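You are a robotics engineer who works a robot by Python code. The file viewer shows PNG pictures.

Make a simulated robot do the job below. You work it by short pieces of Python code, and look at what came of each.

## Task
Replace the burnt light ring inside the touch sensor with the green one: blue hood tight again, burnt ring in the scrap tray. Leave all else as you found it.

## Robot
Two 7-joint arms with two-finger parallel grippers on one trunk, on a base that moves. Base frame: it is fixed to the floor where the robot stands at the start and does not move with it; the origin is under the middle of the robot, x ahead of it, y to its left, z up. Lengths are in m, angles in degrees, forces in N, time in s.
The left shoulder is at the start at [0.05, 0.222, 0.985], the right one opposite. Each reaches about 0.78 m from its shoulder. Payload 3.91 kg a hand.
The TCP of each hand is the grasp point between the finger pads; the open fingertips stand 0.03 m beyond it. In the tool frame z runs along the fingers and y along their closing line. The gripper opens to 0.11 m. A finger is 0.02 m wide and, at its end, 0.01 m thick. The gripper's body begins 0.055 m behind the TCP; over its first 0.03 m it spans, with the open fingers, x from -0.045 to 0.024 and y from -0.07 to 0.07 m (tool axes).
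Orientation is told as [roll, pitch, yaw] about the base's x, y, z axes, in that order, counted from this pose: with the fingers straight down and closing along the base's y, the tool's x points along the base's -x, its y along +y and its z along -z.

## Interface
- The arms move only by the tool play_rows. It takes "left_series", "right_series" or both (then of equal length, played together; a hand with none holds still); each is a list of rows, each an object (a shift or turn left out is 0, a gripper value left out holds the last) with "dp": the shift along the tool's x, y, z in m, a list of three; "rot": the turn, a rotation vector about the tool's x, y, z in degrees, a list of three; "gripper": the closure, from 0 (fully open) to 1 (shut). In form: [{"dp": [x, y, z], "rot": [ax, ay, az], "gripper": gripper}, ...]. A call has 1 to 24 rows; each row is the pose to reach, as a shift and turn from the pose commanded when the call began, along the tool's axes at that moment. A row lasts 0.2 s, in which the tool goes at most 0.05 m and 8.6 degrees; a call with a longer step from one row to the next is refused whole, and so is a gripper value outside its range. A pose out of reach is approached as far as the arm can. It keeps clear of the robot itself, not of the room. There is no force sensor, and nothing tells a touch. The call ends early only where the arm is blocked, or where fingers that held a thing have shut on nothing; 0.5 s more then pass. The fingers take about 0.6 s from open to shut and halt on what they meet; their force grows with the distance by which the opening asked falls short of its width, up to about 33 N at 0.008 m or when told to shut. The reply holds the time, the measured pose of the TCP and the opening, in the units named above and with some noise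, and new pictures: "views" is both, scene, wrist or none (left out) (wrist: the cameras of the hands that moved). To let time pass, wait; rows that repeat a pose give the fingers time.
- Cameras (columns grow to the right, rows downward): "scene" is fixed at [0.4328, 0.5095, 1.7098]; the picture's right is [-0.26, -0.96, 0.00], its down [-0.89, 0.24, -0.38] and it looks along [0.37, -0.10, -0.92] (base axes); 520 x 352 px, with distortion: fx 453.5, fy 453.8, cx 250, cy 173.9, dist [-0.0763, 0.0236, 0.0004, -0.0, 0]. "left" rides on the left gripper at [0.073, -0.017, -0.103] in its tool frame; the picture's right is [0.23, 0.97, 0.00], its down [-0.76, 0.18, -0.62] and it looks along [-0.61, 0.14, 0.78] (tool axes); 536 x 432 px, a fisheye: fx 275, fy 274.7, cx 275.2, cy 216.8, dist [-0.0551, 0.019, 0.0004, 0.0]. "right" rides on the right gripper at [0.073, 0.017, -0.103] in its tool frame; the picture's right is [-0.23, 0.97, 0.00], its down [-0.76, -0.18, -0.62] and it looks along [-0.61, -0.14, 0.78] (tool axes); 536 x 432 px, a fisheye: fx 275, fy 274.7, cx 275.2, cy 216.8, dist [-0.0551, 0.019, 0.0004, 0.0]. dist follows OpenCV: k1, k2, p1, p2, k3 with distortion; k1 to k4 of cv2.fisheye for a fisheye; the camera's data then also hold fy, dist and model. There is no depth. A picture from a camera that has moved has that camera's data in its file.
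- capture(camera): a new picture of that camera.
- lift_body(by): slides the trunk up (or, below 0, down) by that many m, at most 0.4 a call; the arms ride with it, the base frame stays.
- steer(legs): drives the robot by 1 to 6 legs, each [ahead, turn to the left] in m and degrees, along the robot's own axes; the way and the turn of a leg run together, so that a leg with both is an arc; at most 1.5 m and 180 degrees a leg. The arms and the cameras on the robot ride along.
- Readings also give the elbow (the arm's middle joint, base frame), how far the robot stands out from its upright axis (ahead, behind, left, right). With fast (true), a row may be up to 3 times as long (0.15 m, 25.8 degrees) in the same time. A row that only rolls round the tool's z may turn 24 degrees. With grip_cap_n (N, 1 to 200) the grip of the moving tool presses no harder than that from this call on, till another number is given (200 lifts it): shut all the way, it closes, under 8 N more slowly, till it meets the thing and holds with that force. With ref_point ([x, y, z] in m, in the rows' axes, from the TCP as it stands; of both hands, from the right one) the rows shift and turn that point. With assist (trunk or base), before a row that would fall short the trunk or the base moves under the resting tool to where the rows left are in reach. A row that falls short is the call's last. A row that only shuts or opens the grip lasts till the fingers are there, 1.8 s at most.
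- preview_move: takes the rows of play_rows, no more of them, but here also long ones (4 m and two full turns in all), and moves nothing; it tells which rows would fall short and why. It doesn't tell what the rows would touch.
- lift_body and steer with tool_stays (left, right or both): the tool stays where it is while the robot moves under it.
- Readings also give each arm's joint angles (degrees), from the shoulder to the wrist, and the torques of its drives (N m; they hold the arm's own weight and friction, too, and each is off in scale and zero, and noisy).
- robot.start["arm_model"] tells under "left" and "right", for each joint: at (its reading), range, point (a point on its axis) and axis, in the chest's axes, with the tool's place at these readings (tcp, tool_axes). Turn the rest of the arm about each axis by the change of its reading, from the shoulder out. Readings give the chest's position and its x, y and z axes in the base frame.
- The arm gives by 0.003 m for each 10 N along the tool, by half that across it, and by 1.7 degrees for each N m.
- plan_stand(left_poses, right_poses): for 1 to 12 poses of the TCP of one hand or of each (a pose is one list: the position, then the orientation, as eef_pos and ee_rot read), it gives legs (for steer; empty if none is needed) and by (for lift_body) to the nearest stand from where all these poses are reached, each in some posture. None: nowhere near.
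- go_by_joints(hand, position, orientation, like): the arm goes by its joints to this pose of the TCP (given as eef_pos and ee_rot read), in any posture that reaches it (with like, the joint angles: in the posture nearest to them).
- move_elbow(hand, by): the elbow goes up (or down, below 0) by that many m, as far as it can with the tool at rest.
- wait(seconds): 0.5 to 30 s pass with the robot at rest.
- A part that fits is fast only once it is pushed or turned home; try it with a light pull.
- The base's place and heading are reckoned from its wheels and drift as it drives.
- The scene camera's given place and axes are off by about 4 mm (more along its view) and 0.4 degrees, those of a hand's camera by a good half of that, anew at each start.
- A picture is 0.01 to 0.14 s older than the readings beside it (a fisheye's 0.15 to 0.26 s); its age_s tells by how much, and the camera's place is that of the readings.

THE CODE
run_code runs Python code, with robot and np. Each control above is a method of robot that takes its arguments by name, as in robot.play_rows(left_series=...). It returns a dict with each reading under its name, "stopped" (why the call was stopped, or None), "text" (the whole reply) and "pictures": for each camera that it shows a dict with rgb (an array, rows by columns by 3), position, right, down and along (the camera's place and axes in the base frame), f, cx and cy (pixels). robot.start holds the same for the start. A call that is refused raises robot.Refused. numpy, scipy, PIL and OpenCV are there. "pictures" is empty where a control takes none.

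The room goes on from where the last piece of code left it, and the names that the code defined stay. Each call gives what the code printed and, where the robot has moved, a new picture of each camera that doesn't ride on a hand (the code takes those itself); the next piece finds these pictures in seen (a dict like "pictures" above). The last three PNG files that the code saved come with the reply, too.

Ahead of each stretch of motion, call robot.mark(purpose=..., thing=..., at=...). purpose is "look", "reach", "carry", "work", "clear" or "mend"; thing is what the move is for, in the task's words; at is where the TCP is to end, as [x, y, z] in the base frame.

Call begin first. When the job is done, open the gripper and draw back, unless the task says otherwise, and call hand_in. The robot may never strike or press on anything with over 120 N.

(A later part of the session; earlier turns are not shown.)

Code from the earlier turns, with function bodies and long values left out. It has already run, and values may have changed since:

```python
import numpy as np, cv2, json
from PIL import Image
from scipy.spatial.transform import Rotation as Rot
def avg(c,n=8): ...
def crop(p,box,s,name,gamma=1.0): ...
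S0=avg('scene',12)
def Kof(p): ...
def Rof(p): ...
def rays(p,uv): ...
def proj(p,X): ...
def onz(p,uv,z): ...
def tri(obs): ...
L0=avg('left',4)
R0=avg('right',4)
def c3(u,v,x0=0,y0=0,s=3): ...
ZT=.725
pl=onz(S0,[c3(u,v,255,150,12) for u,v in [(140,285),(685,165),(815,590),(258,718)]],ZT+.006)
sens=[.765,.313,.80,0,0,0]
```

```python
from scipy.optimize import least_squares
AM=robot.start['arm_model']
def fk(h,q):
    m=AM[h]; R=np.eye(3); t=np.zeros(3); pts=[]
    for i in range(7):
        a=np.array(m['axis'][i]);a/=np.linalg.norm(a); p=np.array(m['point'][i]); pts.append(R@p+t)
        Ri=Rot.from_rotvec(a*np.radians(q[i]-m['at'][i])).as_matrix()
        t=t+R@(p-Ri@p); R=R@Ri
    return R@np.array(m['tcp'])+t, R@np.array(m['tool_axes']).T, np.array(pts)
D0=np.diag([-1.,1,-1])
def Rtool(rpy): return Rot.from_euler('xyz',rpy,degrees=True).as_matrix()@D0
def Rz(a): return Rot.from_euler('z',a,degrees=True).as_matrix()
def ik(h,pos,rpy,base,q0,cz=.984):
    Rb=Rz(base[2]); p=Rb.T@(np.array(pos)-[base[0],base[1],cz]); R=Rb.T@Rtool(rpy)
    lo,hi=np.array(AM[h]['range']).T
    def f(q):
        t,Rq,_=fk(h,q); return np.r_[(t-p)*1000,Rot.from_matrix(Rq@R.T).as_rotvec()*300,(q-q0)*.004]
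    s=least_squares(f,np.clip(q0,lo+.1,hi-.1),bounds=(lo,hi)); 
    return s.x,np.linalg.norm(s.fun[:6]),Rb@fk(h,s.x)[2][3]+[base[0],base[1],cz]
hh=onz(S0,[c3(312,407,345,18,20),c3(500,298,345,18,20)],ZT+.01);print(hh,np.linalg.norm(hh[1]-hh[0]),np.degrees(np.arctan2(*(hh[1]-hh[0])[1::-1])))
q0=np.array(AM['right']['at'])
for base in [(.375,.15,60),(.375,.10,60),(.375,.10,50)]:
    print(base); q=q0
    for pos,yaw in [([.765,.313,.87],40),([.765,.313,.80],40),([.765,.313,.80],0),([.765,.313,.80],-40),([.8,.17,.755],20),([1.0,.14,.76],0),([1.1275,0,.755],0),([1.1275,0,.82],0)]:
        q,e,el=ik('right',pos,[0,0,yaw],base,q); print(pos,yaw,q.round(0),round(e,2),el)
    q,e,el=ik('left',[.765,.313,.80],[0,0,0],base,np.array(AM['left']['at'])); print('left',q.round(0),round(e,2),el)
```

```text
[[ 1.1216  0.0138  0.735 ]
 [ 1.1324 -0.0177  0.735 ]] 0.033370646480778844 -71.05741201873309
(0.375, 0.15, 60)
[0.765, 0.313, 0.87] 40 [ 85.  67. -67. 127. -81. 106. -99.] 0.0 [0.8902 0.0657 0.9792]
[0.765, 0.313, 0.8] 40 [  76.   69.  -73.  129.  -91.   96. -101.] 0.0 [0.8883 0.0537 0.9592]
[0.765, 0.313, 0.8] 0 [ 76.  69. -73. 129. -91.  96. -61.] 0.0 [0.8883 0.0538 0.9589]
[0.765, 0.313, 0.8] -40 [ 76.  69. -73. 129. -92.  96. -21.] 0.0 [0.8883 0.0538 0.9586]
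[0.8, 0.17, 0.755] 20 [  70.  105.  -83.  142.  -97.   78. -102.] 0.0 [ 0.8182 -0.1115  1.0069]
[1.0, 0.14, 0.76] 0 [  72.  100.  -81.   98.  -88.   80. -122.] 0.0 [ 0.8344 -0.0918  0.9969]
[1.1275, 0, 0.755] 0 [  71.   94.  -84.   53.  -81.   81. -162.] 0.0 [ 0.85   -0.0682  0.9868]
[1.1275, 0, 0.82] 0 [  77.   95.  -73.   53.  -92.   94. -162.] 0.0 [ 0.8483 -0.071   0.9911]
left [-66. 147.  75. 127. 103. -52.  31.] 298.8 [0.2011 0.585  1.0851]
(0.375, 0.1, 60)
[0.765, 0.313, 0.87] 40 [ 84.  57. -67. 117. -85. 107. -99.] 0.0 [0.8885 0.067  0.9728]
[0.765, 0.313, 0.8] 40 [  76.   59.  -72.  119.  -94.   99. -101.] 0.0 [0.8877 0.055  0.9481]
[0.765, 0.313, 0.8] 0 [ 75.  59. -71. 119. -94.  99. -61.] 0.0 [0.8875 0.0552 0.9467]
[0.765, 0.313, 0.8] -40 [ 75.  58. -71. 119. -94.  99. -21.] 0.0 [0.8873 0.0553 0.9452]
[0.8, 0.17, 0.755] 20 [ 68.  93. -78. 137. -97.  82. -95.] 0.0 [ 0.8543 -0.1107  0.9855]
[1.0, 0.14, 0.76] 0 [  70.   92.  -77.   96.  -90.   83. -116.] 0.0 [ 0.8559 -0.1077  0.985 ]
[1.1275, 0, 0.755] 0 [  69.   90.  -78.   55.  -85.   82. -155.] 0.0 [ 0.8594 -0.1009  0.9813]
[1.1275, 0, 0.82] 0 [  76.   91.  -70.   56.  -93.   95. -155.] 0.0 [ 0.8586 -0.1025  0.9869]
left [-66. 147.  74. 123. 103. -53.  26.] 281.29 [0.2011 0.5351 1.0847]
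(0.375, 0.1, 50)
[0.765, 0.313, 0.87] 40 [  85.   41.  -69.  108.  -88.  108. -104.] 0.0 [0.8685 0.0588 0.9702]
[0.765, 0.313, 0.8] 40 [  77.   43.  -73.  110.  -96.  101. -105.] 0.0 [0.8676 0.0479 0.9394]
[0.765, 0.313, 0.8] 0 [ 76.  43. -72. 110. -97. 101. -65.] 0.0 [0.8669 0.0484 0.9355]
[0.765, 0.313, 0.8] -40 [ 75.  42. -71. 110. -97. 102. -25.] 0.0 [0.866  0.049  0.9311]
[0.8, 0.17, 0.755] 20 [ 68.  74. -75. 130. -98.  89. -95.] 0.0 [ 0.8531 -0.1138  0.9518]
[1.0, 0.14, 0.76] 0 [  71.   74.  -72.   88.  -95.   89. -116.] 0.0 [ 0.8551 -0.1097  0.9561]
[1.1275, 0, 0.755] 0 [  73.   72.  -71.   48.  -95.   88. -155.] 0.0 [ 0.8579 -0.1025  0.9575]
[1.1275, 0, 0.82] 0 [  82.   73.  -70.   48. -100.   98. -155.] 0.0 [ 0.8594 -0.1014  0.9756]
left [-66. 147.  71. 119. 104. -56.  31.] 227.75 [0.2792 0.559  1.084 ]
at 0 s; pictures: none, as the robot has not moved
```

```python
robot.mark(purpose='reach',thing='blue hood of the touch sensor',at=[0.56,0.51,0.927])
r=robot.steer(legs=[[0.112,0],[0.314,60]]); print(r['text'])
```

```text
time_s: 4.0
left_eef_pos: [0.2115, 0.5891, 0.9752]
left_ee_rot: [-0.1, 0.0, 60.0]
left_grip_width: 0.1102
left_joint angles: [11.7, 115.4, 11.4, 118.4, 123.5, -97.4, 30.6]
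left_joint torques: [3.83, 8.59, 4.65, -2.52, 0.01, -0.04, -0.01]
left_elbow: [-0.0283, 0.4366, 1.1175]
right_eef_pos: [0.5577, 0.5117, 0.9266]
right_ee_rot: [0.2, 0.0, 60.1]
right_grip_width: 0.1099
right_joint angles: [94.4, 7.5, -70.0, 88.1, -86.0, 110.6, -97.9]
right_joint torques: [8.8, 1.01, 4.36, -0.68, -0.02, 0.01, -0.19]
right_elbow: [0.7568, 0.3281, 1.0147]
trunk travel left (down, up): [-0.227, 0.256]
robot x, y, heading: [0.3788, 0.1555, 60.3]
stands out: [0.448, 0.293, 0.562, 0.305]
chest position: [0.3748, 0.1537, 0.9841]
chest axes: [[0.5, 0.866, 0.0001], [-0.866, 0.5, 0.0001], [0.0001, -0.0001, 1.0]]
at 4 s; pictures: scene
```

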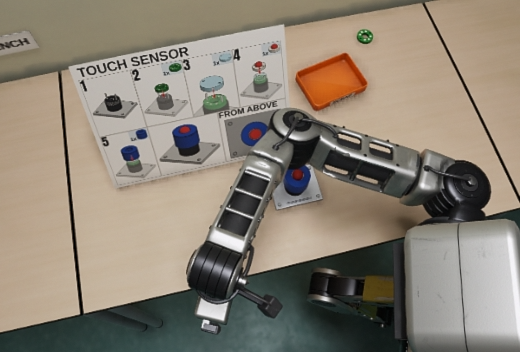

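```python
from scipy.spatial.transform import Slerp
def look(n=6,c='right'):
    rs=[robot.capture(camera=c) for i in range(n)]
    ps=[r['pictures'][c] for r in rs]; p=dict(ps[-1])
    p['f32']=np.mean([q['rgb'].astype(np.float32) for q in ps],0); p['rgb']=np.clip(p['f32']+.5,0,255).astype(np.uint8)
    for k in ['position','right','down','along']: p[k]=np.mean([q[k] for q in ps],0)
    if 'right_eef_pos' in rs[0]:
        for k,kk in [('pos','right_eef_pos'),('q','right_joint angles'),('tq','right_joint torques'),('w','right_grip_width'),('chest','chest position')]:
            p[k]=np.mean([r[kk] for r in rs],0); p[k+'_sd']=np.std([r[kk] for r in rs],0)
        p['R']=Rot.from_matrix([Rtool(r['right_ee_rot']) for r in rs]).mean().as_matrix()
        p['rpy']=Rot.from_matrix(p['R']@D0).as_euler('xyz',degrees=True)
    p['cmd']=None if 'CUR' not in globals() else CUR.copy()
    return p
p=look(10); print({k:v for k,v in p.items() if k not in('rgb','f32')})
print(robot.capture(camera='right')['text'])
crop(p,(0,0,536,432),2,'a.png')
```

```text
{'position': array([0.5055, 0.458 , 1.0288]), 'right': array([-0.7301,  0.6834, -0.0013]), 'down': array([0.5339, 0.5713, 0.6233]), 'along': array([ 0.4267,  0.4544, -0.7819]), 'f': 275.0, 'cx': 275.2, 'cy': 216.8, 'fy': 274.7, 'dist': array([-0.0551,  0.019 ,  0.0004,  0.    ]), 'model': 'fisheye', 'age_s': 0.181, 'cmd': None}
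taken
at 4 s; pictures: a.png
```

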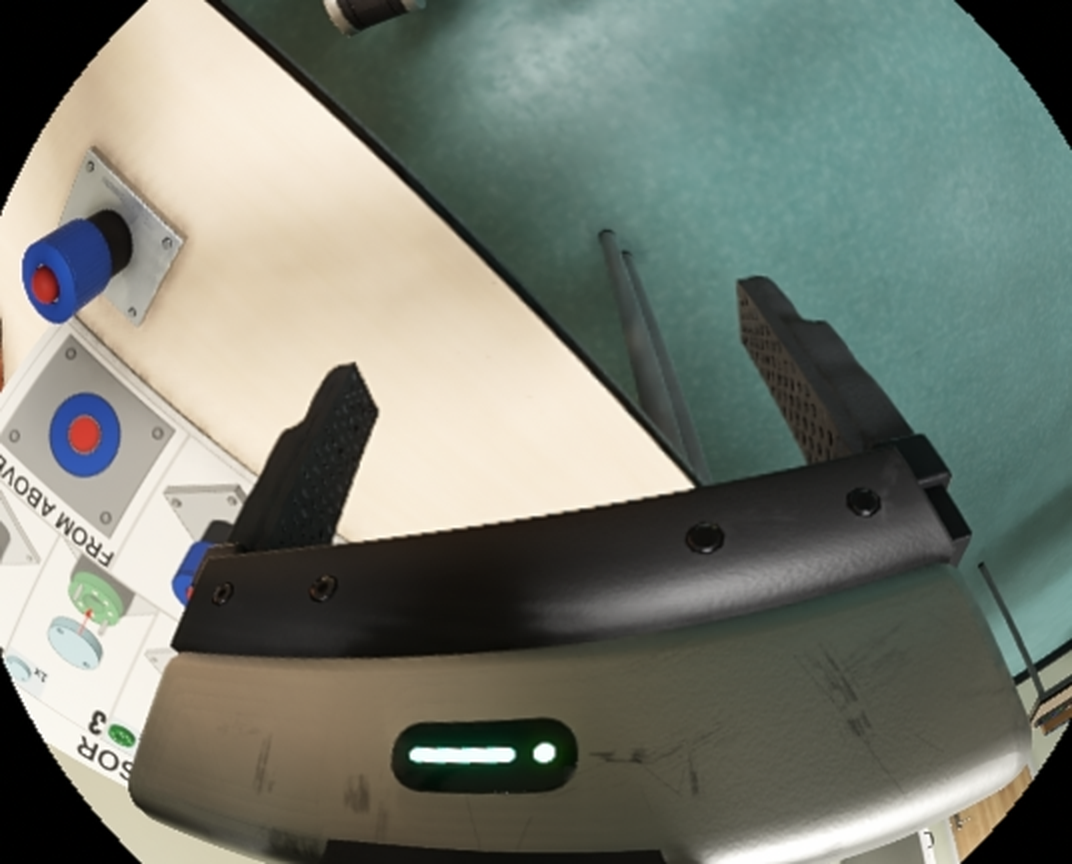

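```python
V={}; V['a']=p
for i in range(4):
    q=robot.capture(camera='right'); print(q['pictures']['right']['position'],q['pictures']['right']['along'],list(q.keys()))
sc=[c3(u,v,255,150,12) for u,v in [(201,316),(755,550),(292,656),(512,290)]]
wr=[c3(u,v,0,0,2) for u,v in [(132,312),(90,166),(167,242),(42,286)]]
for a,b in zip(sc,wr): print(tri([(S0,a),(p,b)]))
crop(p,(0,65,110,175),9,'a.png');im=crop(p,(0,255,110,400),8,'b.png').rotate(150,expand=True).save('b.png')
```

```text
[0.5055 0.458  1.0288] [ 0.4267  0.4544 -0.7819] ['stopped', 'text', 'taken', 'pictures']
[0.5055 0.458  1.0288] [ 0.4267  0.4544 -0.7819] ['stopped', 'text', 'taken', 'pictures']
[0.5055 0.458  1.0288] [ 0.4267  0.4544 -0.7819] ['stopped', 'text', 'taken', 'pictures']
[0.5055 0.458  1.0288] [ 0.4267  0.4544 -0.7819] ['stopped', 'text', 'taken', 'pictures']
(array([0.787 , 0.353 , 0.7636]), [array([4.1, 0.5]), array([3.4, 5.3])])
(array([0.7122, 0.2735, 0.7705]), [array([2.4, 1.3]), array([0.7, 4.6])])
(array([0.7157, 0.3583, 0.7707]), [array([3.7, 0.8]), array([2.7, 5.8])])
(array([0.7506, 0.3119, 0.8319]), [array([3.6, 1.1]), array([2.6, 6. ])])
at 4 s; pictures: a.png, b.png
```

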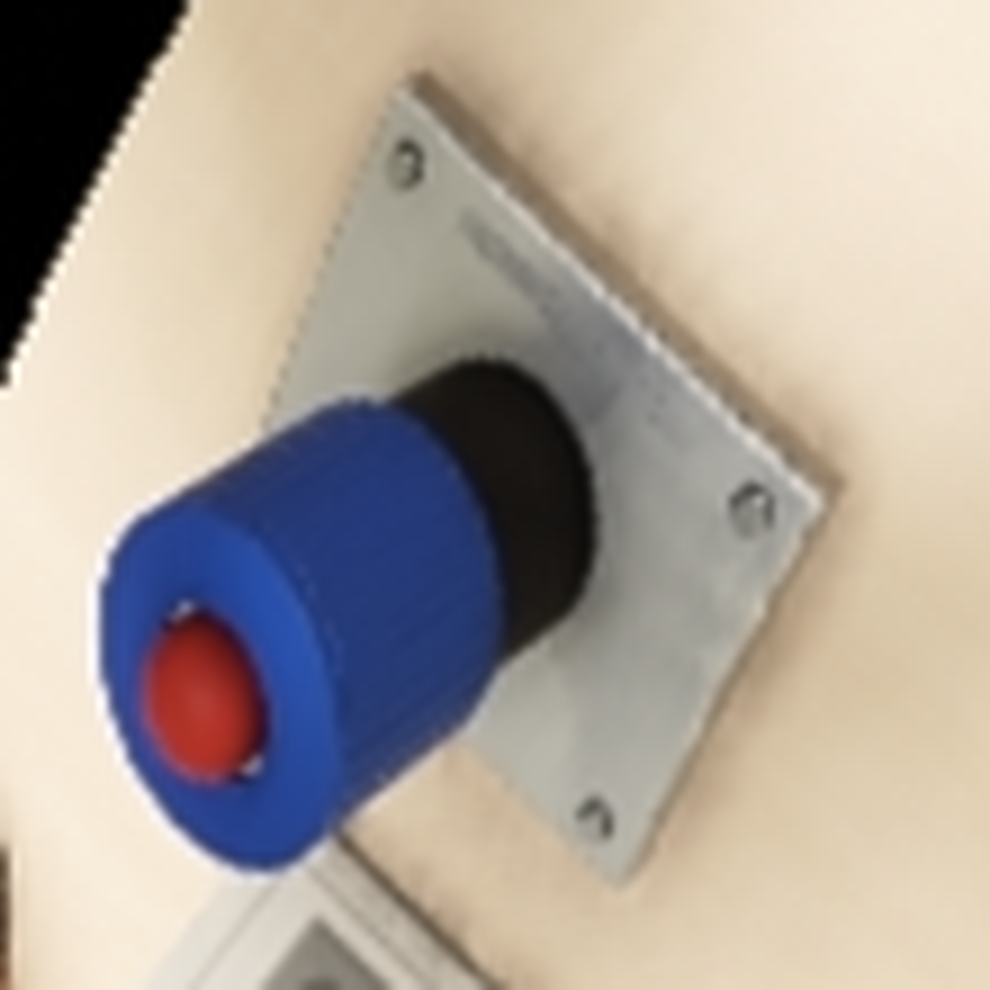

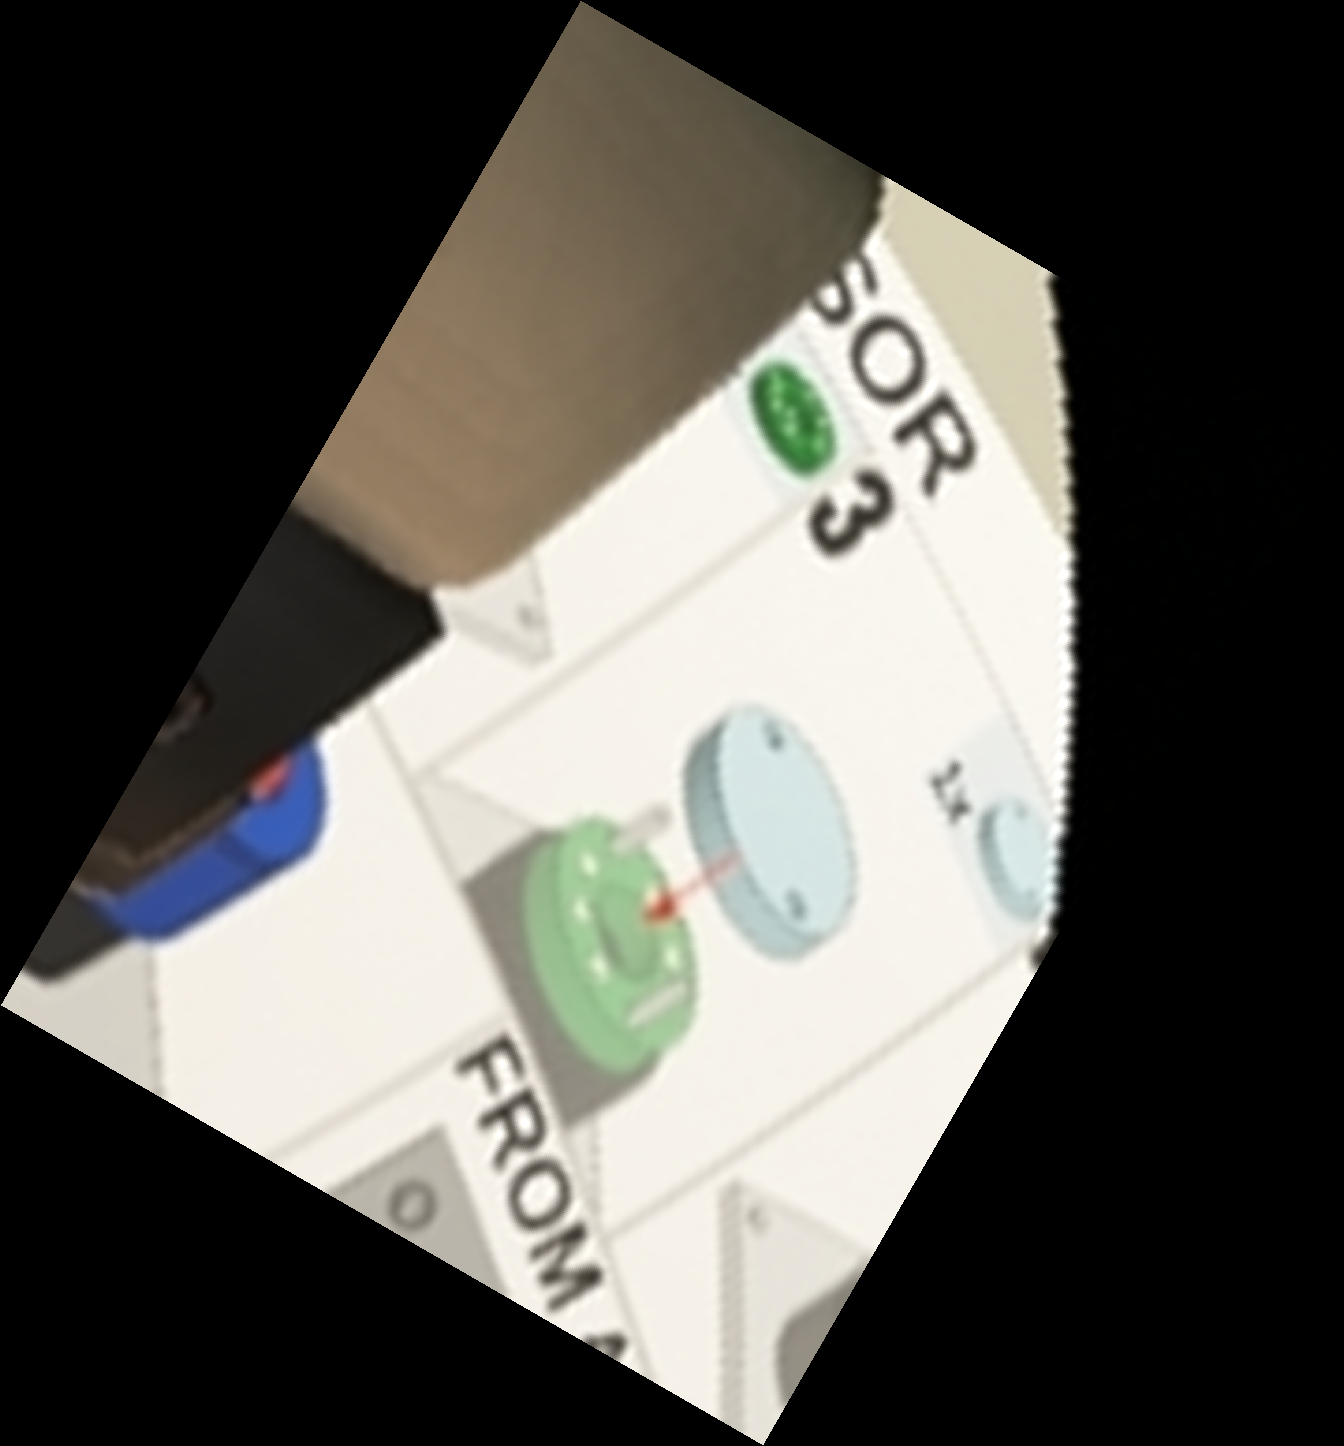

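```python
A=onz(S0,sc[:3],.731);B=onz(p,wr[:3],.731);print(A,B,B-A,sep='\n')
print('edge',onz(p,[c3(210,2,0,0,2),c3(450,228,0,0,2),c3(694,484,0,0,2)],ZT))
print('legs',onz(p,[c3(606,234,0,0,2),c3(626,255,0,0,2)],0))
print(onz(p,[c3(222,682,0,65,9)],.80))
S1=avg('scene',6); crop(S1,(170,230,300,350),8,'a.png')
print(proj(S1,[r['right_eef_pos'],p['position']]))
Lp=look(4,'left'); crop(Lp,(0,0,536,432),2,'b.png')
```

```text
[[0.8028 0.3565 0.731 ]
 [0.7285 0.2679 0.731 ]
 [0.7316 0.3595 0.731 ]]
[[0.8178 0.3304 0.731 ]
 [0.7387 0.2406 0.731 ]
 [0.7435 0.3346 0.731 ]]
[[ 0.0149 -0.0261  0.    ]
 [ 0.0101 -0.0274  0.    ]
 [ 0.0119 -0.0248  0.    ]]
edge [[0.5963 0.2642 0.725 ]
 [0.6101 0.4844 0.725 ]
 [0.6234 0.748  0.725 ]]
legs [[0.6496 0.7664 0.    ]
 [0.649  0.8265 0.    ]]
[[0.7766 0.2862 0.8   ]]
[[229.3535 283.5367]
 [270.7128 297.612 ]]
at 4 s; pictures: a.png, b.png
```

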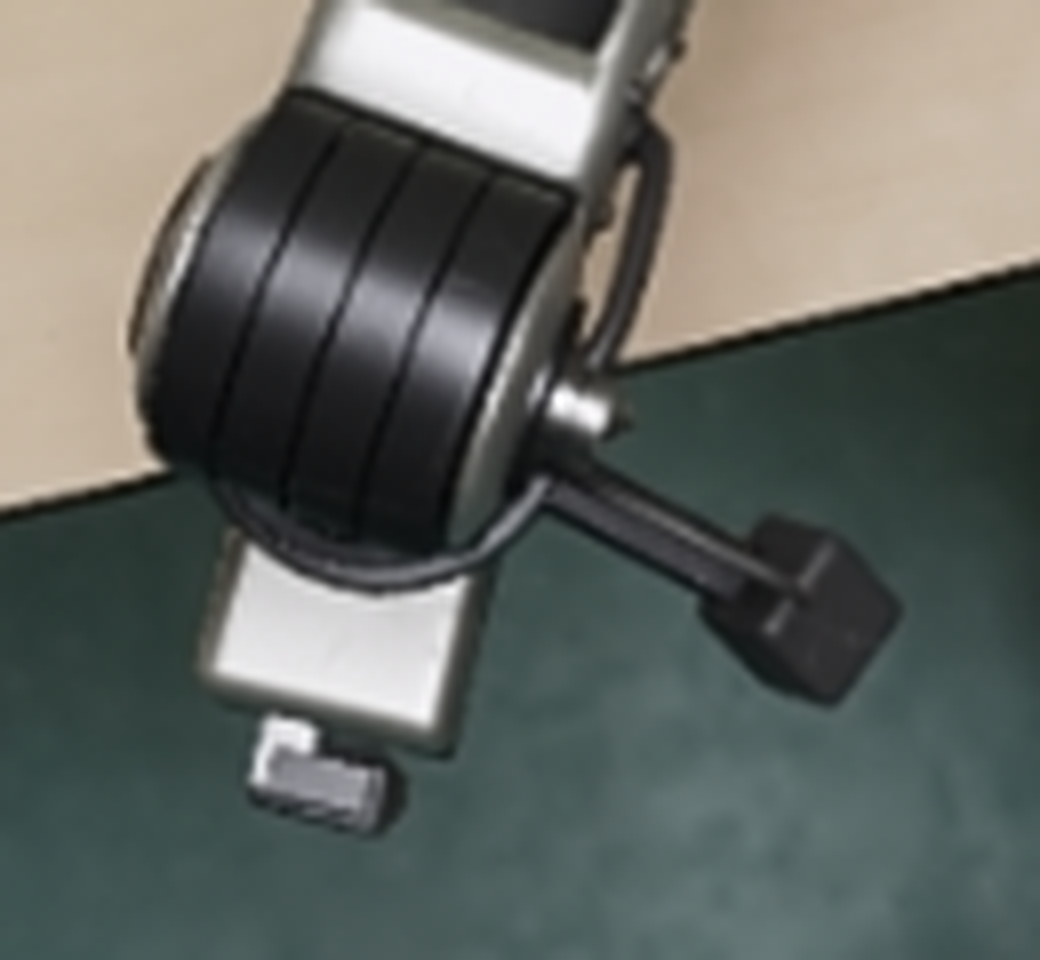

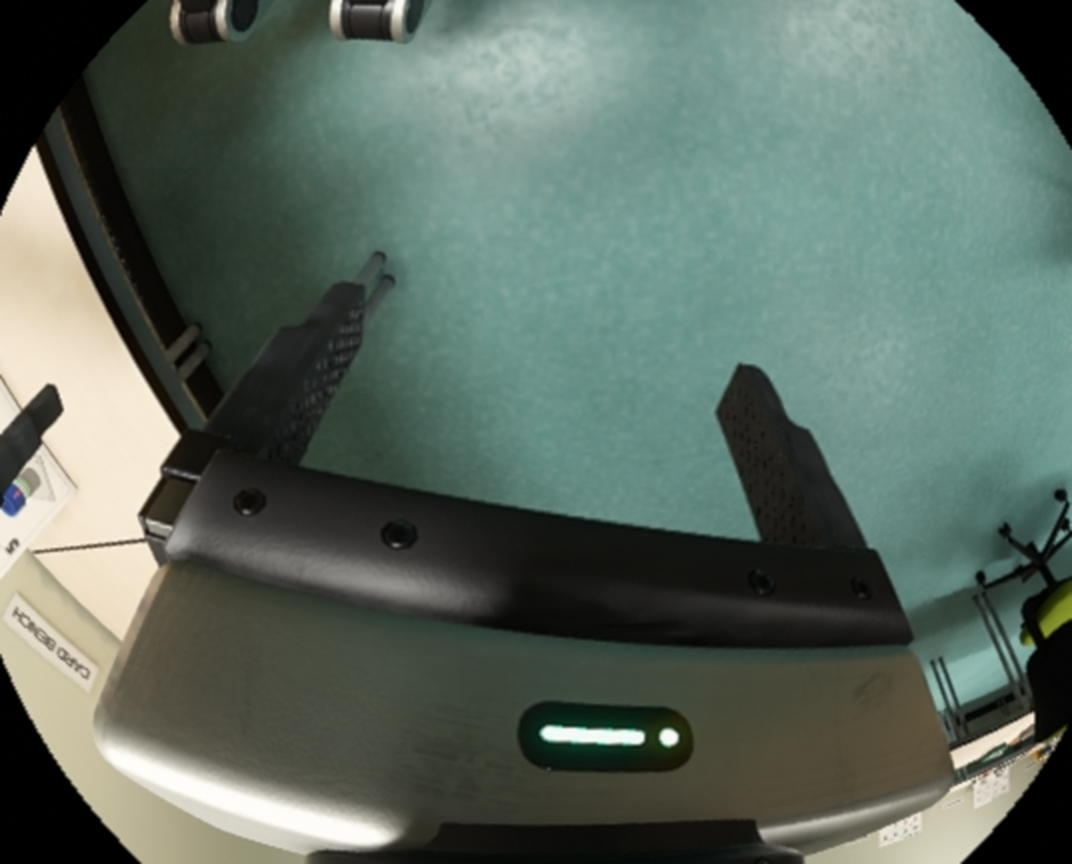

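```python
CUR=np.array([0.5577,0.5117,0.9268,60.05]); GR=0.0; LOG=[]
def g_of(w): return float(np.clip(1-w/0.11,0,1))
def mkrows(W,gs=None):
    R0=Rtool([0,0,CUR[3]]); rows=[]
    for i,w in enumerate(W):
        row={'dp':[float(x) for x in R0.T@(np.array(w[:3])-CUR[:3])],'rot':[0.,0.,float(-(w[3]-CUR[3]))]}
        if gs is not None and gs[i] is not None: row['gripper']=float(gs[i])
        rows.append(row)
    return rows
def path(wps,v=.035,w=8.0,nmin=2,rc=0.3):
    # smooth path through waypoints (corners rounded), eased at both ends
    Pn=np.array([CUR]+[np.array(a,float) for a in wps])
    pts=[Pn[0]]
    for i in range(1,len(Pn)-1):
        a=Pn[i]+(Pn[i-1]-Pn[i])*rc; b=Pn[i]+(Pn[i+1]-Pn[i])*rc
        for t in np.linspace(0,1,12): pts.append((1-t)**2*a+2*t*(1-t)*Pn[i]+t*t*b)
    pts.append(Pn[-1]); pts=np.array(pts); d=np.diff(pts,axis=0)
    s=np.r_[0,np.cumsum(np.maximum(np.linalg.norm(d[:,:3],axis=1)/v,np.abs(d[:,3])/w)+1e-9)]
    n=nmin
    while True:
        k=np.arange(n); st=np.minimum(1,np.minimum(k+1,n-k)/2.0) if n>2 else np.ones(n)
        if st.sum()>=s[-1]: break
        n+=1
    u=np.cumsum(st)/st.sum()*s[-1]
    return np.array([np.interp(u,s,pts[:,j]) for j in range(4)]).T
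def play(W,gs=None,**kw):
    global CUR,GR,last
    W=np.array(W,float); n=len(W); k=int(np.ceil(n/22)); 
    for idx in np.array_split(np.arange(n),k):
        g=None if gs is None else [gs[i] for i in idx]
        r=robot.play_rows(right_series=mkrows(W[idx],g),**kw); last=r
        CUR=W[idx[-1]].copy()
        if g is not None and any(x is not None for x in g): GR=[x for x in g if x is not None][-1]
        LOG.append((CUR.copy(),r))
        print('cmd',CUR,'meas',r['right_eef_pos'],r['right_ee_rot'],'d',((np.array(r['right_eef_pos'])-CUR[:3])*1000).round(1),'w',r['right_grip_width'],'\n  q',r['right_joint angles'],'tq',r['right_joint torques'],'chest',r['chest position'],'t',r['time_s'])
        if r['stopped']: print('STOPPED',r['text']); break
    return r
def go(wps,g=None,v=.035,w=8.0,nmin=2,rc=.3,**kw):
    W=path(wps,v,w,nmin,rc)
    return play(W,None if g is None else list(np.linspace(GR,g,len(W)+1)[1:]),**kw)
def prev(wps):
    print(robot.preview_move(right_series=mkrows(wps))['text'])
prev([[.72,.345,.905,-60],[.77,.29,.87,-170],[.775,.288,.80,-215],[.775,.288,.80,-100],[.775,.288,.80,0],[.775,.288,.80,100]])
robot.mark(purpose='reach',thing='blue hood',at=[.775,.288,.80])
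go([[.715,.345,.905,-50]])
V['b']=look(); crop(V['b'],(0,0,536,432),2,'a.png')
```

```text
every row is in reach
cmd [  0.715   0.345   0.905 -50.   ] meas [0.7147, 0.346, 0.906] [0.0, 0.1, -50.4] d [-0.3  1.   1. ] w 0.1099 
  q [110.5, 56.3, -89.0, 124.6, -70.3, 98.1, 0.2] tq [6.05, -3.21, 3.59, -2.56, 0.04, 0.02, -0.2] chest [0.3749, 0.154, 0.9838] t 7.5
at 7 s; pictures: scene, a.png
```

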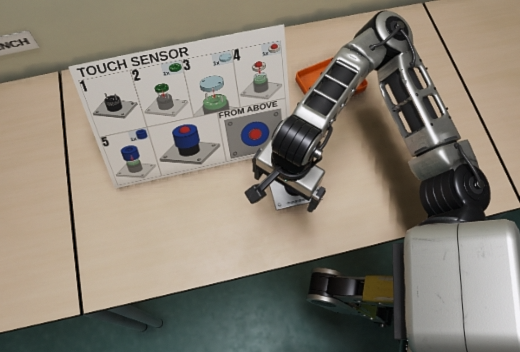

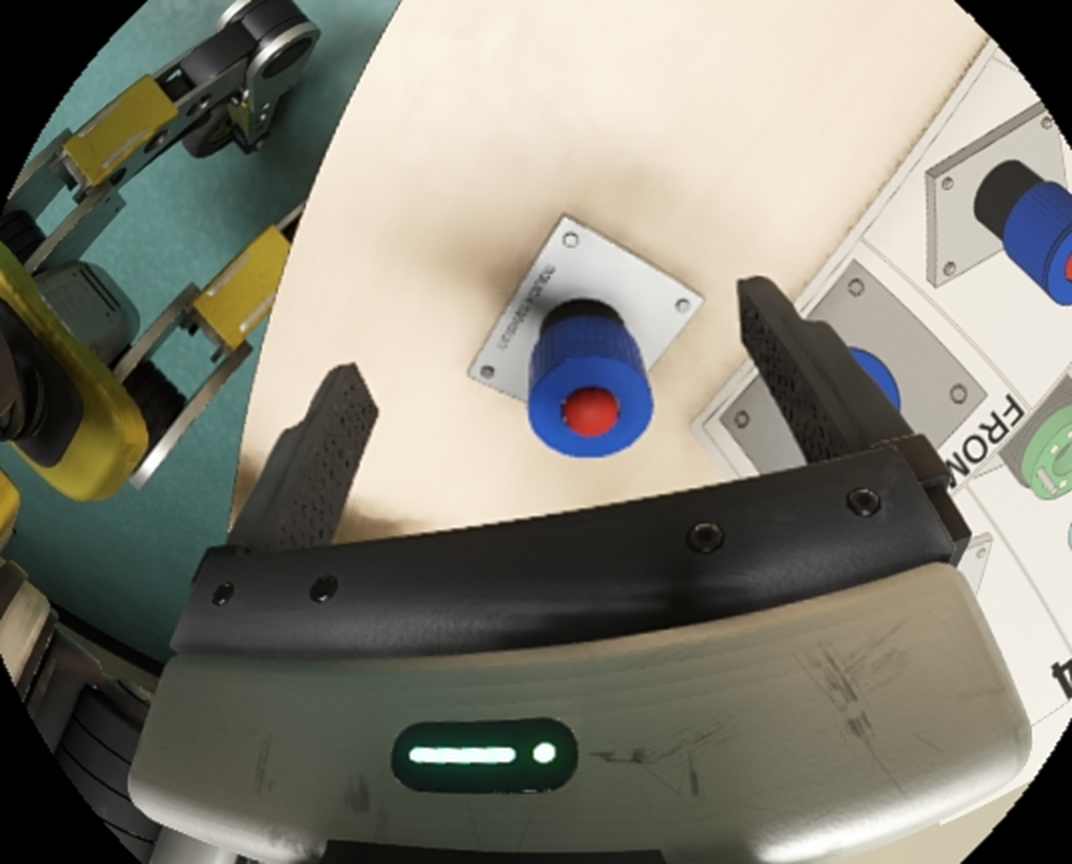

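```python
V['a']['r']=r; V['b']['r']=last
wb=[c3(u,v,0,0,2) for u,v in [(683,305),(487,372),(571,240),(591,415)]]
for a,b in zip(wr,wb): print(tri([(V['a'],a),(V['b'],b)]))
print(tri([(V['a'],c3(222,682,0,65,9)),(V['b'],c3(591,407,0,0,2))]))
go([[.755,.307,.875,-125]])
V['c']=look();V['c']['r']=last; crop(V['c'],(0,0,536,432),2,'a.png')
crop(V['b'],(225,100,360,235),7,'b.png')
```

```text
(array([0.7925, 0.3398, 0.755 ]), [array([-0.5, -0.4]), array([ 0.6, -0.7])])
(array([0.7189, 0.2579, 0.7566]), [array([-0.6, -0.3]), array([ 0.5, -0.9])])
(array([0.7256, 0.3431, 0.7534]), [array([-0.4, -0.3]), array([ 0.5, -0.6])])
(array([0.7551, 0.2992, 0.8248]), [array([-0.4, -0.1]), array([ 0.3, -0.6])])
(array([0.756 , 0.2986, 0.8176]), [array([-0.5, -0.2]), array([ 0.4, -0.7])])
cmd [   0.755    0.307    0.875 -125.   ] meas [0.7555, 0.309, 0.8751] [0.2, 0.0, -125.2] d [0.5 2.  0.1] w 0.1099 
  q [110.4, 68.7, -94.7, 129.2, -75.3, 96.6, 66.2] tq [6.2, -2.34, 3.69, -1.07, 0.07, -0.02, -0.28] chest [0.3744, 0.1543, 0.9844] t 10.1
at 10 s; pictures: scene, a.png, b.png
```

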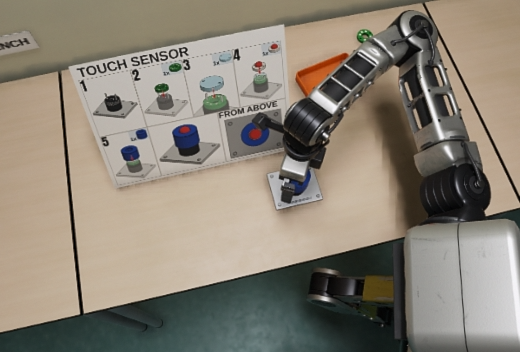

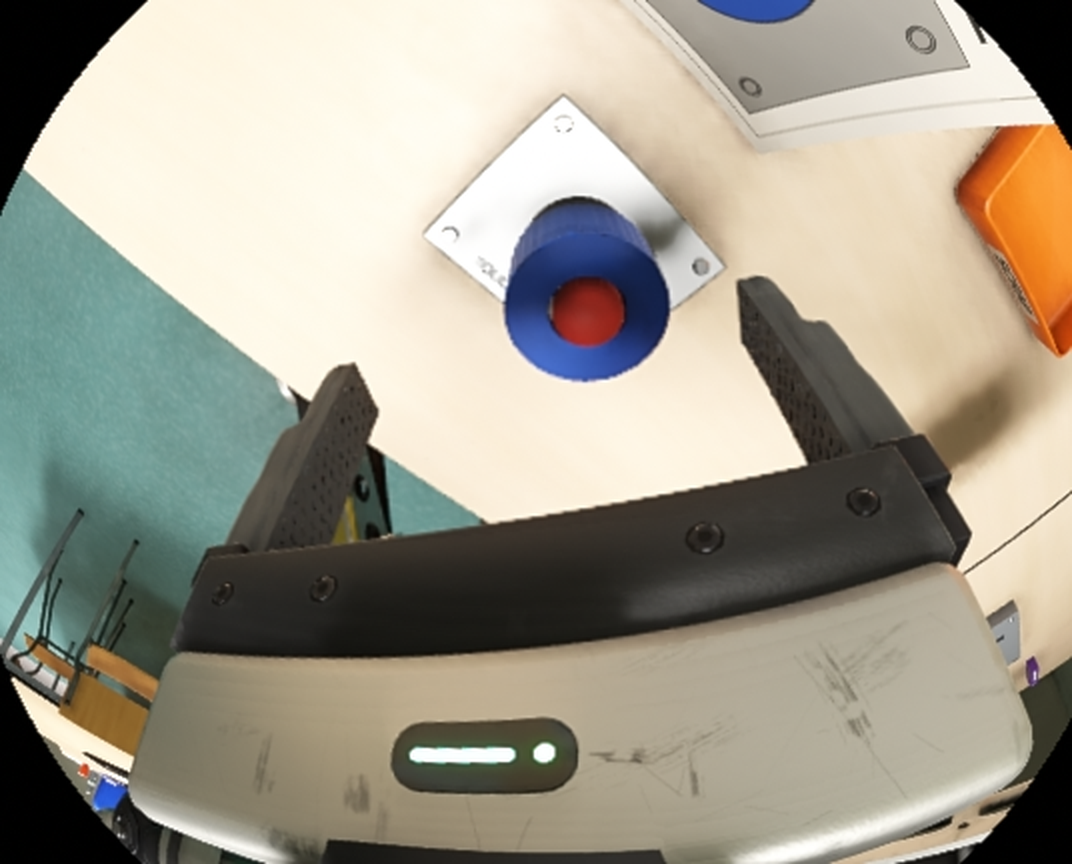

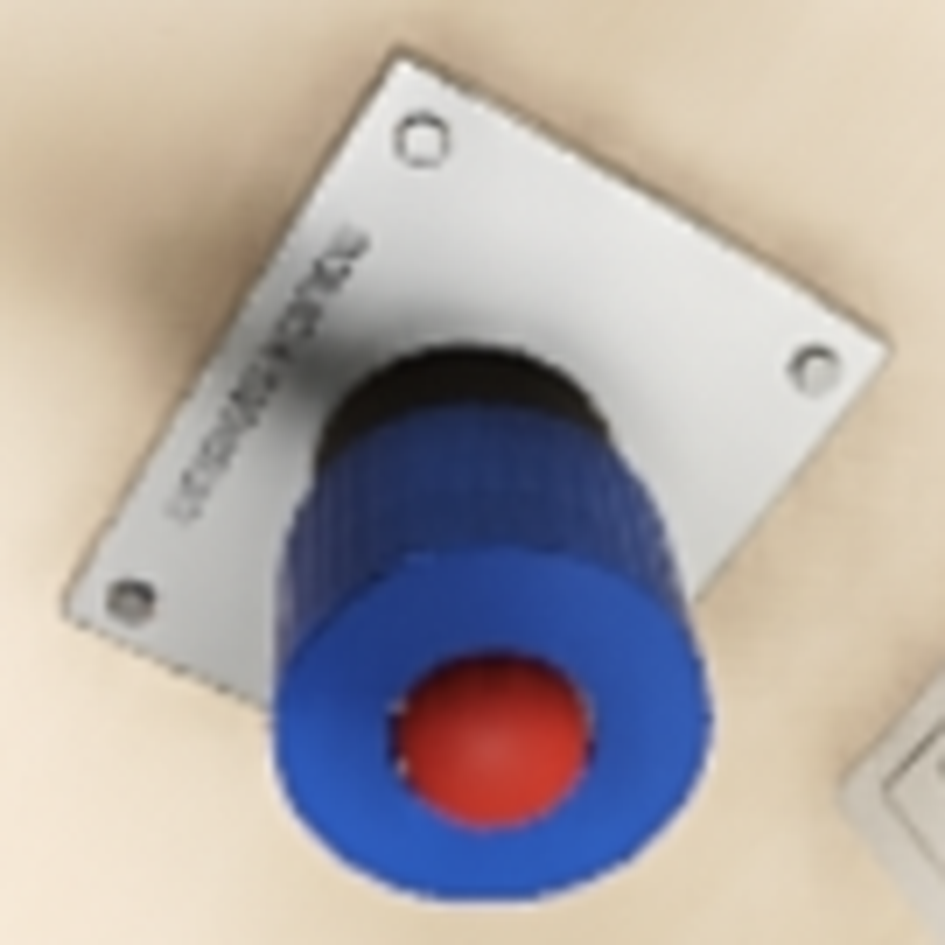

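```python
F={'a':{k:c3(*v,0,65,9) for k,v in dict(sNR=(407,166),sNL=(752,507),sFL=(597,822),cNR=(400,88),cNL=(824,503),cFL=(617,886),top=(222,682)).items()},
'b':{k:c3(*v,225,100,7) for k,v in dict(sNL=(422,140),sFL=(815,370),sNR=(131,602),cNL=(398,52),cFL=(890,346),cNR=(63,614),top=(492,728)).items()},
'c':{k:c3(*v,0,0,2) for k,v in dict(sFL=(564,123),sNL=(450,235),sFR=(701,266),cFL=(563,95),cNL=(425,236),cFR=(724,267),top=(587,309)).items()}}
for k in ['sNR','sNL','sFL','cNR','cNL','cFL','top']:
    for vs in ['abc','bc']:
        o=[(V[v],F[v][k]) for v in vs if k in F[v]]
        if len(o)>1: print(k,vs,tri(o))
for v in 'abc':
    p=V[v];rr=p['r'];Rt=Rtool(rr['right_ee_rot']); print(Rt.T@(p['position']-rr['right_eef_pos']),(Rt.T@Rof(p)).T.ravel())
    t,Rq,_=fk('right',rr['right_joint angles']); Rc=np.array(rr['chest axes']).T; print('  fk',Rc@t+rr['chest position'],rr['right_eef_pos'],Rot.from_matrix(Rc@Rq@D0).as_euler('xyz',degrees=True),rr['right_ee_rot'],rr['robot x, y, heading'],rr['chest axes'])
crop(V['c'],(205,40,370,200),6,'a.png')
```

```text
sNR abc (array([0.7187, 0.2585, 0.7571]), [array([-0.7, -0.3]), array([ 0.5, -0.9])])
sNL abc (array([0.7274, 0.3431, 0.7505]), [array([ 0.5, -0.3]), array([ 2.4, -0.5]), array([0.5, 2.5])])
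sNL bc (array([0.7268, 0.3427, 0.7471]), [array([ 1.6, -1.4]), array([1.1, 2.1])])
sFL abc (array([0.7963, 0.3392, 0.7505]), [array([ 0.2, -0.4]), array([ 2.5, -0.7]), array([0.6, 2.7])])
sFL bc (array([0.7966, 0.3386, 0.7473]), [array([ 1.8, -1.4]), array([1.3, 2.6])])
cNR abc (array([0.7101, 0.2507, 0.756 ]), [array([-0.5, -0.2]), array([ 0.3, -0.6])])
cNL abc (array([0.7193, 0.3525, 0.7486]), [array([ 0.3, -0.9]), array([2.8, 0. ]), array([-0.4,  1.9])])
cNL bc (array([0.7182, 0.3516, 0.7433]), [array([ 1.2, -1.1]), array([0.8, 1.5])])
cFL abc (array([0.8049, 0.3477, 0.75  ]), [array([ 0.5, -0.3]), array([ 2.5, -0.1]), array([0.5, 2.8])])
cFL bc (array([0.8055, 0.3473, 0.7456]), [array([ 1.7, -1.2]), array([1.2, 2.4])])
top abc (array([0.759 , 0.2971, 0.8138]), [array([ 0.4, -0.5]), array([ 2.7, -1. ]), array([0.8, 3.5])])
top bc (array([0.7588, 0.2959, 0.8111]), [array([ 1.6, -2. ]), array([1.5, 3. ])])
[ 0.0726  0.0188 -0.1021] [-0.2285  0.9736  0.0047 -0.7614 -0.1759 -0.6239 -0.6066 -0.1461  0.7814]
  fk [0.5576 0.5132 0.9267] [0.5577, 0.5117, 0.9266] [ 0.0602  0.0365 60.0068] [0.2, 0.0, 60.1] [0.3788, 0.1555, 60.3] [[0.5, 0.866, 0.0001], [-0.866, 0.5, 0.0001], [0.0001, -0.0001, 1.0]]
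[ 0.0734  0.0152 -0.1022] [-0.2263  0.9741 -0.0011 -0.7623 -0.1778 -0.6224 -0.6064 -0.1401  0.7826]
  fk [0.7146 0.346  0.9057] [0.7147, 0.346, 0.906] [  0.0689   0.1044 -50.3572] [0.0, 0.1, -50.4] [0.3789, 0.1558, 60.3] [[0.4997, 0.8662, 0.0001], [-0.8662, 0.4997, 0.0], [-0.0001, -0.0001, 1.0]]
[ 0.0732  0.0155 -0.1019] [-0.2244  0.9745  0.0007 -0.7624 -0.1751 -0.6229 -0.607  -0.1404  0.7822]
  fk [0.7553 0.3092 0.8742] [0.7555, 0.309, 0.8751] [   0.258     0.0191 -125.1692] [0.2, 0.0, -125.2] [0.3789, 0.1558, 60.3] [[0.4997, 0.8662, 0.0], [-0.8662, 0.4997, -0.0001], [-0.0001, 0.0, 1.0]]
at 10 s; pictures: a.png
```

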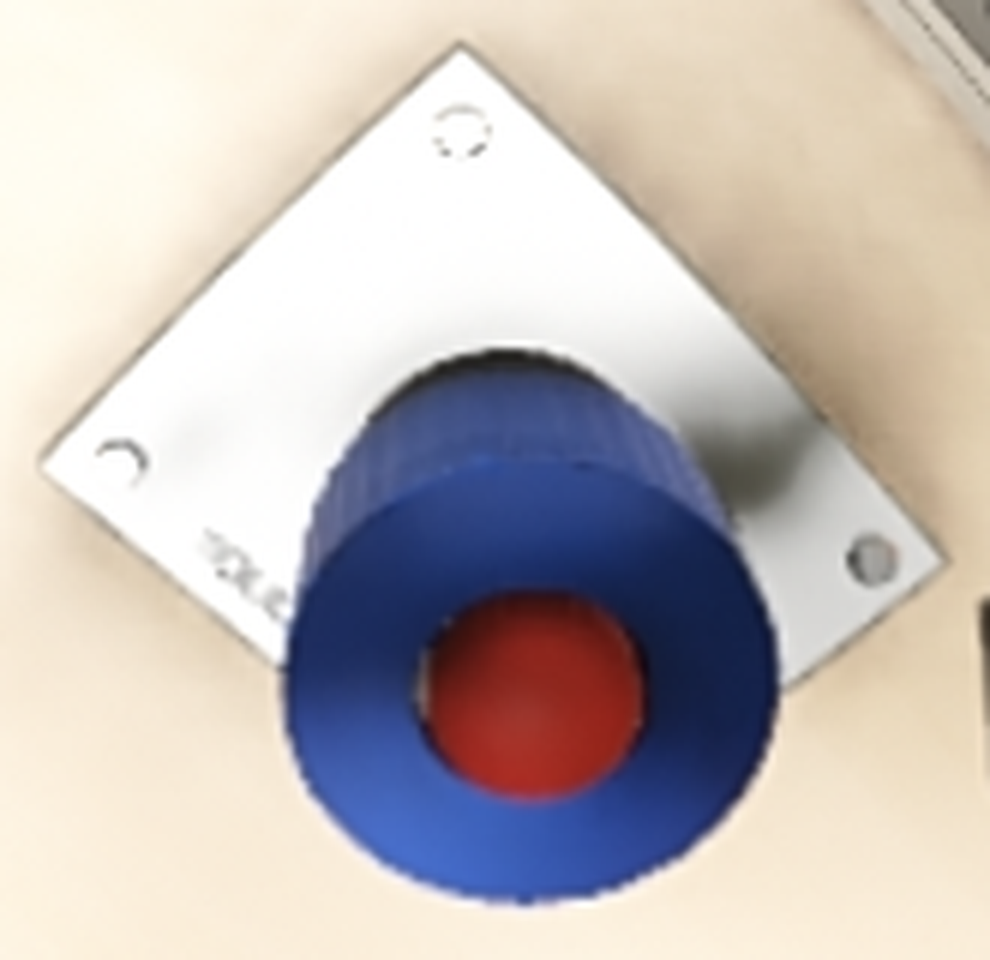

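```python
RC0=Rot.from_matrix([Rtool(V[v]['r']['right_ee_rot']).T@Rof(V[v]) for v in 'abc']+[Rtool([0,0,0]).T@Rof(R0)]).mean().as_matrix(); TC0=np.array([.073,.017,-.103]); print(RC0.T)
def mkcam(pos,R,like=None):
    c={k:V['a'][k] for k in ['f','fy','cx','cy','dist','model']}; c.update(position=np.array(pos),right=R[:,0],down=R[:,1],along=R[:,2]); return c
ct=mkcam(TC0,RC0)
tips=np.array([[x,y,.03] for y in(-.055,.055) for x in (.01,-.01)]); print(proj(ct,tips))
def overlay(p,box,s,name,curves=(),pts=(),gamma=1.0):
    im=np.array(crop(p,box,s,name,gamma)); cols=[(255,0,0),(0,255,0),(255,255,0),(0,255,255),(255,0,255),(255,128,0)]
    T=lambda uv:(np.array(uv).reshape(-1,2)-box[:2]+.5)*s-.5
    for i,c in enumerate(curves):
        cv2.polylines(im,[(T(c)*16).astype(np.int32)],False,cols[i%6],1,cv2.LINE_AA,4)
    for i,c in enumerate(pts):
        for q in T(c): cv2.circle(im,tuple(int(a) for a in q*16),32,cols[(i+1)%6],-1,cv2.LINE_AA,4)
    Image.fromarray(im).save(name); return im
overlay(V['c'],(110,170,210,280),8,'a.png',pts=[proj(ct,tips)],gamma=.7);overlay(V['c'],(355,125,455,235),8,'b.png',pts=[proj(ct,tips)],gamma=.7)
```

```text
[[-0.227   0.9739  0.001 ]
 [-0.762  -0.1769 -0.623 ]
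 [-0.6065 -0.1422  0.7823]]
[[180.2126 179.1295]
 [192.809  205.7473]
 [370.4944 139.8746]
 [372.3537 171.152 ]]
at 10 s; pictures: a.png, b.png
```

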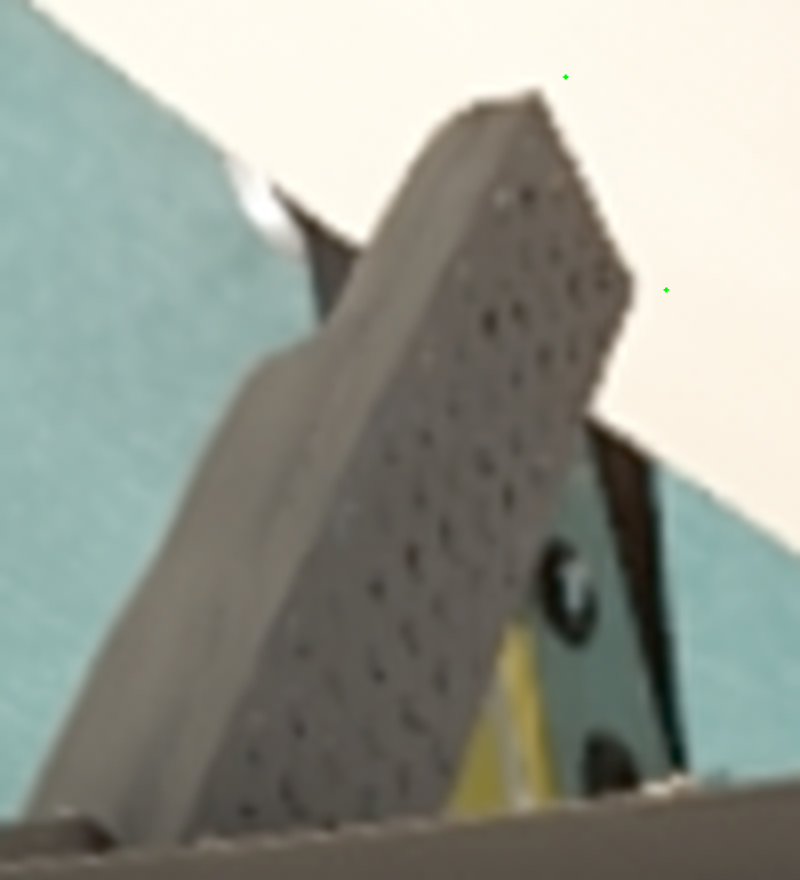

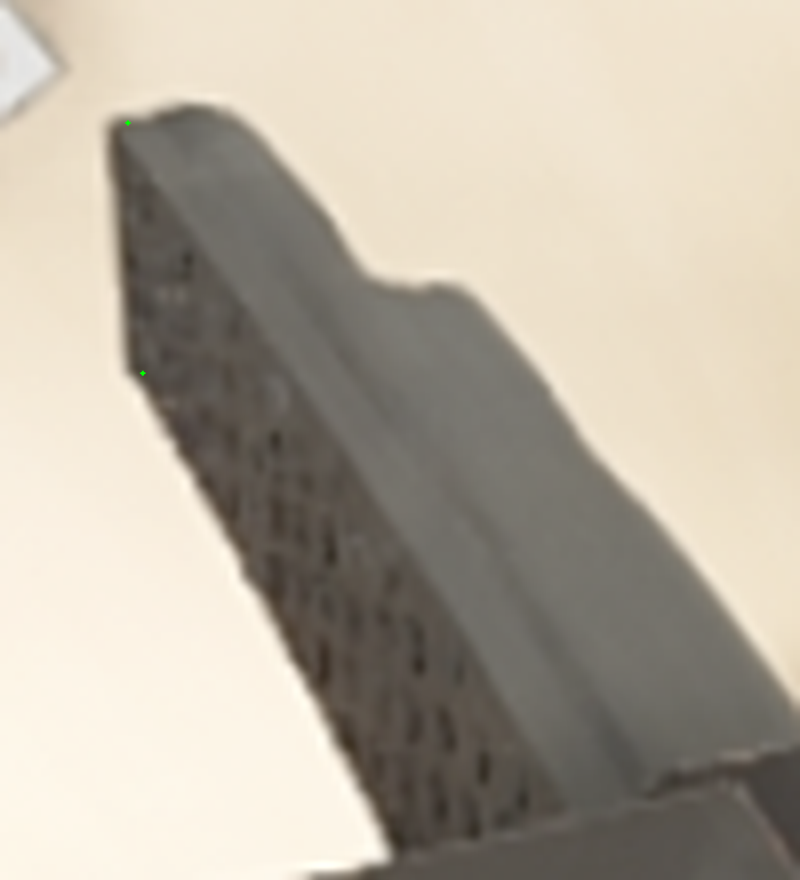

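```python
from scipy.ndimage import map_coordinates, gaussian_filter1d
def circ(c,r,a=None):
    a=np.linspace(0,2*np.pi,73) if a is None else np.radians(a)
    return np.c_[c[0]+r*np.cos(a),c[1]+r*np.sin(a),np.full(len(a),c[2])]
def edges(p,uv,half=3,thr=4,chan=None):
    uv=np.array(uv); t=np.gradient(uv,axis=0); t/=np.linalg.norm(t,axis=1)[:,None]; n=np.c_[-t[:,1],t[:,0]]
    s=np.arange(-half-1,half+1.01,.1); out=[]
    im=p['f32'] if chan is None else (p['f32']@np.array(chan,float))[...,None]
    for u,nn in zip(uv,n):
        q=u+s[:,None]*nn
        pr=np.array([map_coordinates(im[...,c],[q[:,1],q[:,0]],order=1) for c in range(im.shape[2])])
        g=np.linalg.norm(gaussian_filter1d(pr,6,axis=1,order=1),axis=0)*10; g[:10]=0;g[-10:]=0
        i=g.argmax()
        if g[i]>thr and 10<i<len(s)-11: out.append(q[i])
    return np.array(out).reshape(-1,2)
TIPS=np.array([c3(541,89,110,170,8),c3(638,283,110,170,8),c3(108,121,355,125,8),c3(130,374,355,125,8)])
def toolpose(p):
    rr=p['r']; R1=Rof(p)@RC0.T; t,Rq,_=fk('right',rr['right_joint angles']); Rc=np.array(rr['chest axes']).T
    R=Rot.from_matrix([R1,Rtool(rr['right_ee_rot']),Rc@Rq]).mean().as_matrix()
    ps=np.array([p['position']-R1@TC0,rr['right_eef_pos'],Rc@t+rr['chest position']])
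    return ps.mean(0),R
def camof(p,ext,d=np.zeros(6)):
    if 'tp' not in p: p['tp']=toolpose(p)
    t,R=p['tp']; t=t+d[:3]*1e-3; R=Rot.from_rotvec(np.radians(d[3:])).as_matrix()@R
    return mkcam(t+R@(TC0+ext[:3]*1e-3),R@Rot.from_rotvec(np.radians(ext[3:])).as_matrix()@RC0)
def camtool(ext): return mkcam(TC0+ext[:3]*1e-3,Rot.from_rotvec(np.radians(ext[3:])).as_matrix()@RC0)
HE={}
for v in 'abc':
    c=onz(V[v],[F[v]['top']],.813)[0]; HE[v]=edges(V[v],proj(V[v],circ(c,.0268)),2.5,3)
def platepts(g):
    cx,cy,z,yaw,a,b,ins,sh=g[:8]; o={}
    for k,(i,j) in dict(FL=(1,1),FR=(1,-1),NR=(-1,-1),NL=(-1,1)).items():
        o['c'+k]=(np.array([cx,cy,z])+Rz(yaw)@[i*a,j*b,0])*1e-3; o['s'+k]=(np.array([cx,cy,z])+Rz(yaw)@[i*(a-ins),j*(b-ins),sh])*1e-3
    return o
def BA(vs,usetips=True,show=True):
    def res(x):
        ext=x[:6];g=x[6:18];o=[ext[:3]/2.,ext[3:]/.25]; PP=platepts(g)
        if usetips: o+=[(proj(camtool(ext),np.array([[sx*g[10],y,g[11]] for y in(-55,55) for sx in (1,-1)])*1e-3)-TIPS).ravel()/.5]
        o+=[[(g[11]-30)/.7,(g[10]-9)/1]]
        for i,v in enumerate(vs):
            d=x[18+6*i:24+6*i]; c=camof(V[v],ext,d); o+=[d[:3]/.6,d[3:]/.08]
            for k,uv in F[v].items():
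                if k in PP: o.append((proj(c,PP[k])[0]-uv)/.35)
            if v in HE:
                q=onz(c,HE[v],g[8]*1e-3); dist=np.linalg.norm(q-c['position'],axis=1)
                o.append((np.linalg.norm(q[:,:2]*1e3-g[:2],axis=1)-g[9])/(dist/.275)/1.0)
        return np.concatenate(o)
    x0=np.r_[np.zeros(6),760,297,748,-3,45,55,9,1,813,27,9,30,np.zeros(6*len(vs))]
    s=least_squares(res,x0,loss='soft_l1',f_scale=2); sd=np.sqrt(np.diag(np.linalg.inv(s.jac.T@s.jac)))
    if show:
        print('cost',s.cost,'\next',s.x[:6].round(2),sd[:6].round(2),'\ng',s.x[6:18].round(2),sd[6:18].round(2)); print(s.x[18:].reshape(-1,6).round(2))
    return s.x
BA('abc',False);X=BA('abc');EXT=X[:6];G=X[6:18]
c=camof(V['c'],EXT,X[30:36]);PP=platepts(G)
overlay(V['c'],(205,40,370,200),6,'a.png',[proj(c,circ(np.r_[G[:2],G[8]]*1e-3,G[9]*1e-3))],[HE['c'],proj(c,list(PP.values()))]);
```

```text
cost 52.74682830173302 
ext [ 0.44  3.34  0.   -0.   -0.13  0.05] [0.84 0.9  2.   0.1  0.13 0.2 ] 
g [762.46 295.36 743.87  -3.4   43.97  53.83   8.76   1.66 812.16  27.93
   9.    30.  ] [0.84 0.76 2.59 0.23 0.3  0.36 0.16 0.42 2.36 0.2  1.   0.7 ]
[[-0.13 -0.1   0.14  0.    0.02 -0.02]
 [ 0.22  0.11 -0.53 -0.02 -0.04  0.02]
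 [-0.09 -0.01  0.36  0.03  0.02 -0.02]]
cost 59.58984563882469 
ext [-0.68  1.77  1.01 -0.01 -0.06  0.13] [0.42 0.38 0.77 0.1  0.13 0.14] 
g [761.06 296.01 745.58  -3.47  43.48  53.23   8.67   1.66 813.23  27.59
   9.62  29.88] [0.5  0.65 1.32 0.18 0.21 0.25 0.15 0.42 1.11 0.13 0.21 0.67]
[[-0.27 -0.52  0.08 -0.    0.03 -0.06]
 [ 0.52  1.   -0.66  0.   -0.04  0.04]
 [-0.22 -0.3   0.55  0.03  0.03 -0.02]]
at 10 s; pictures: a.png
```

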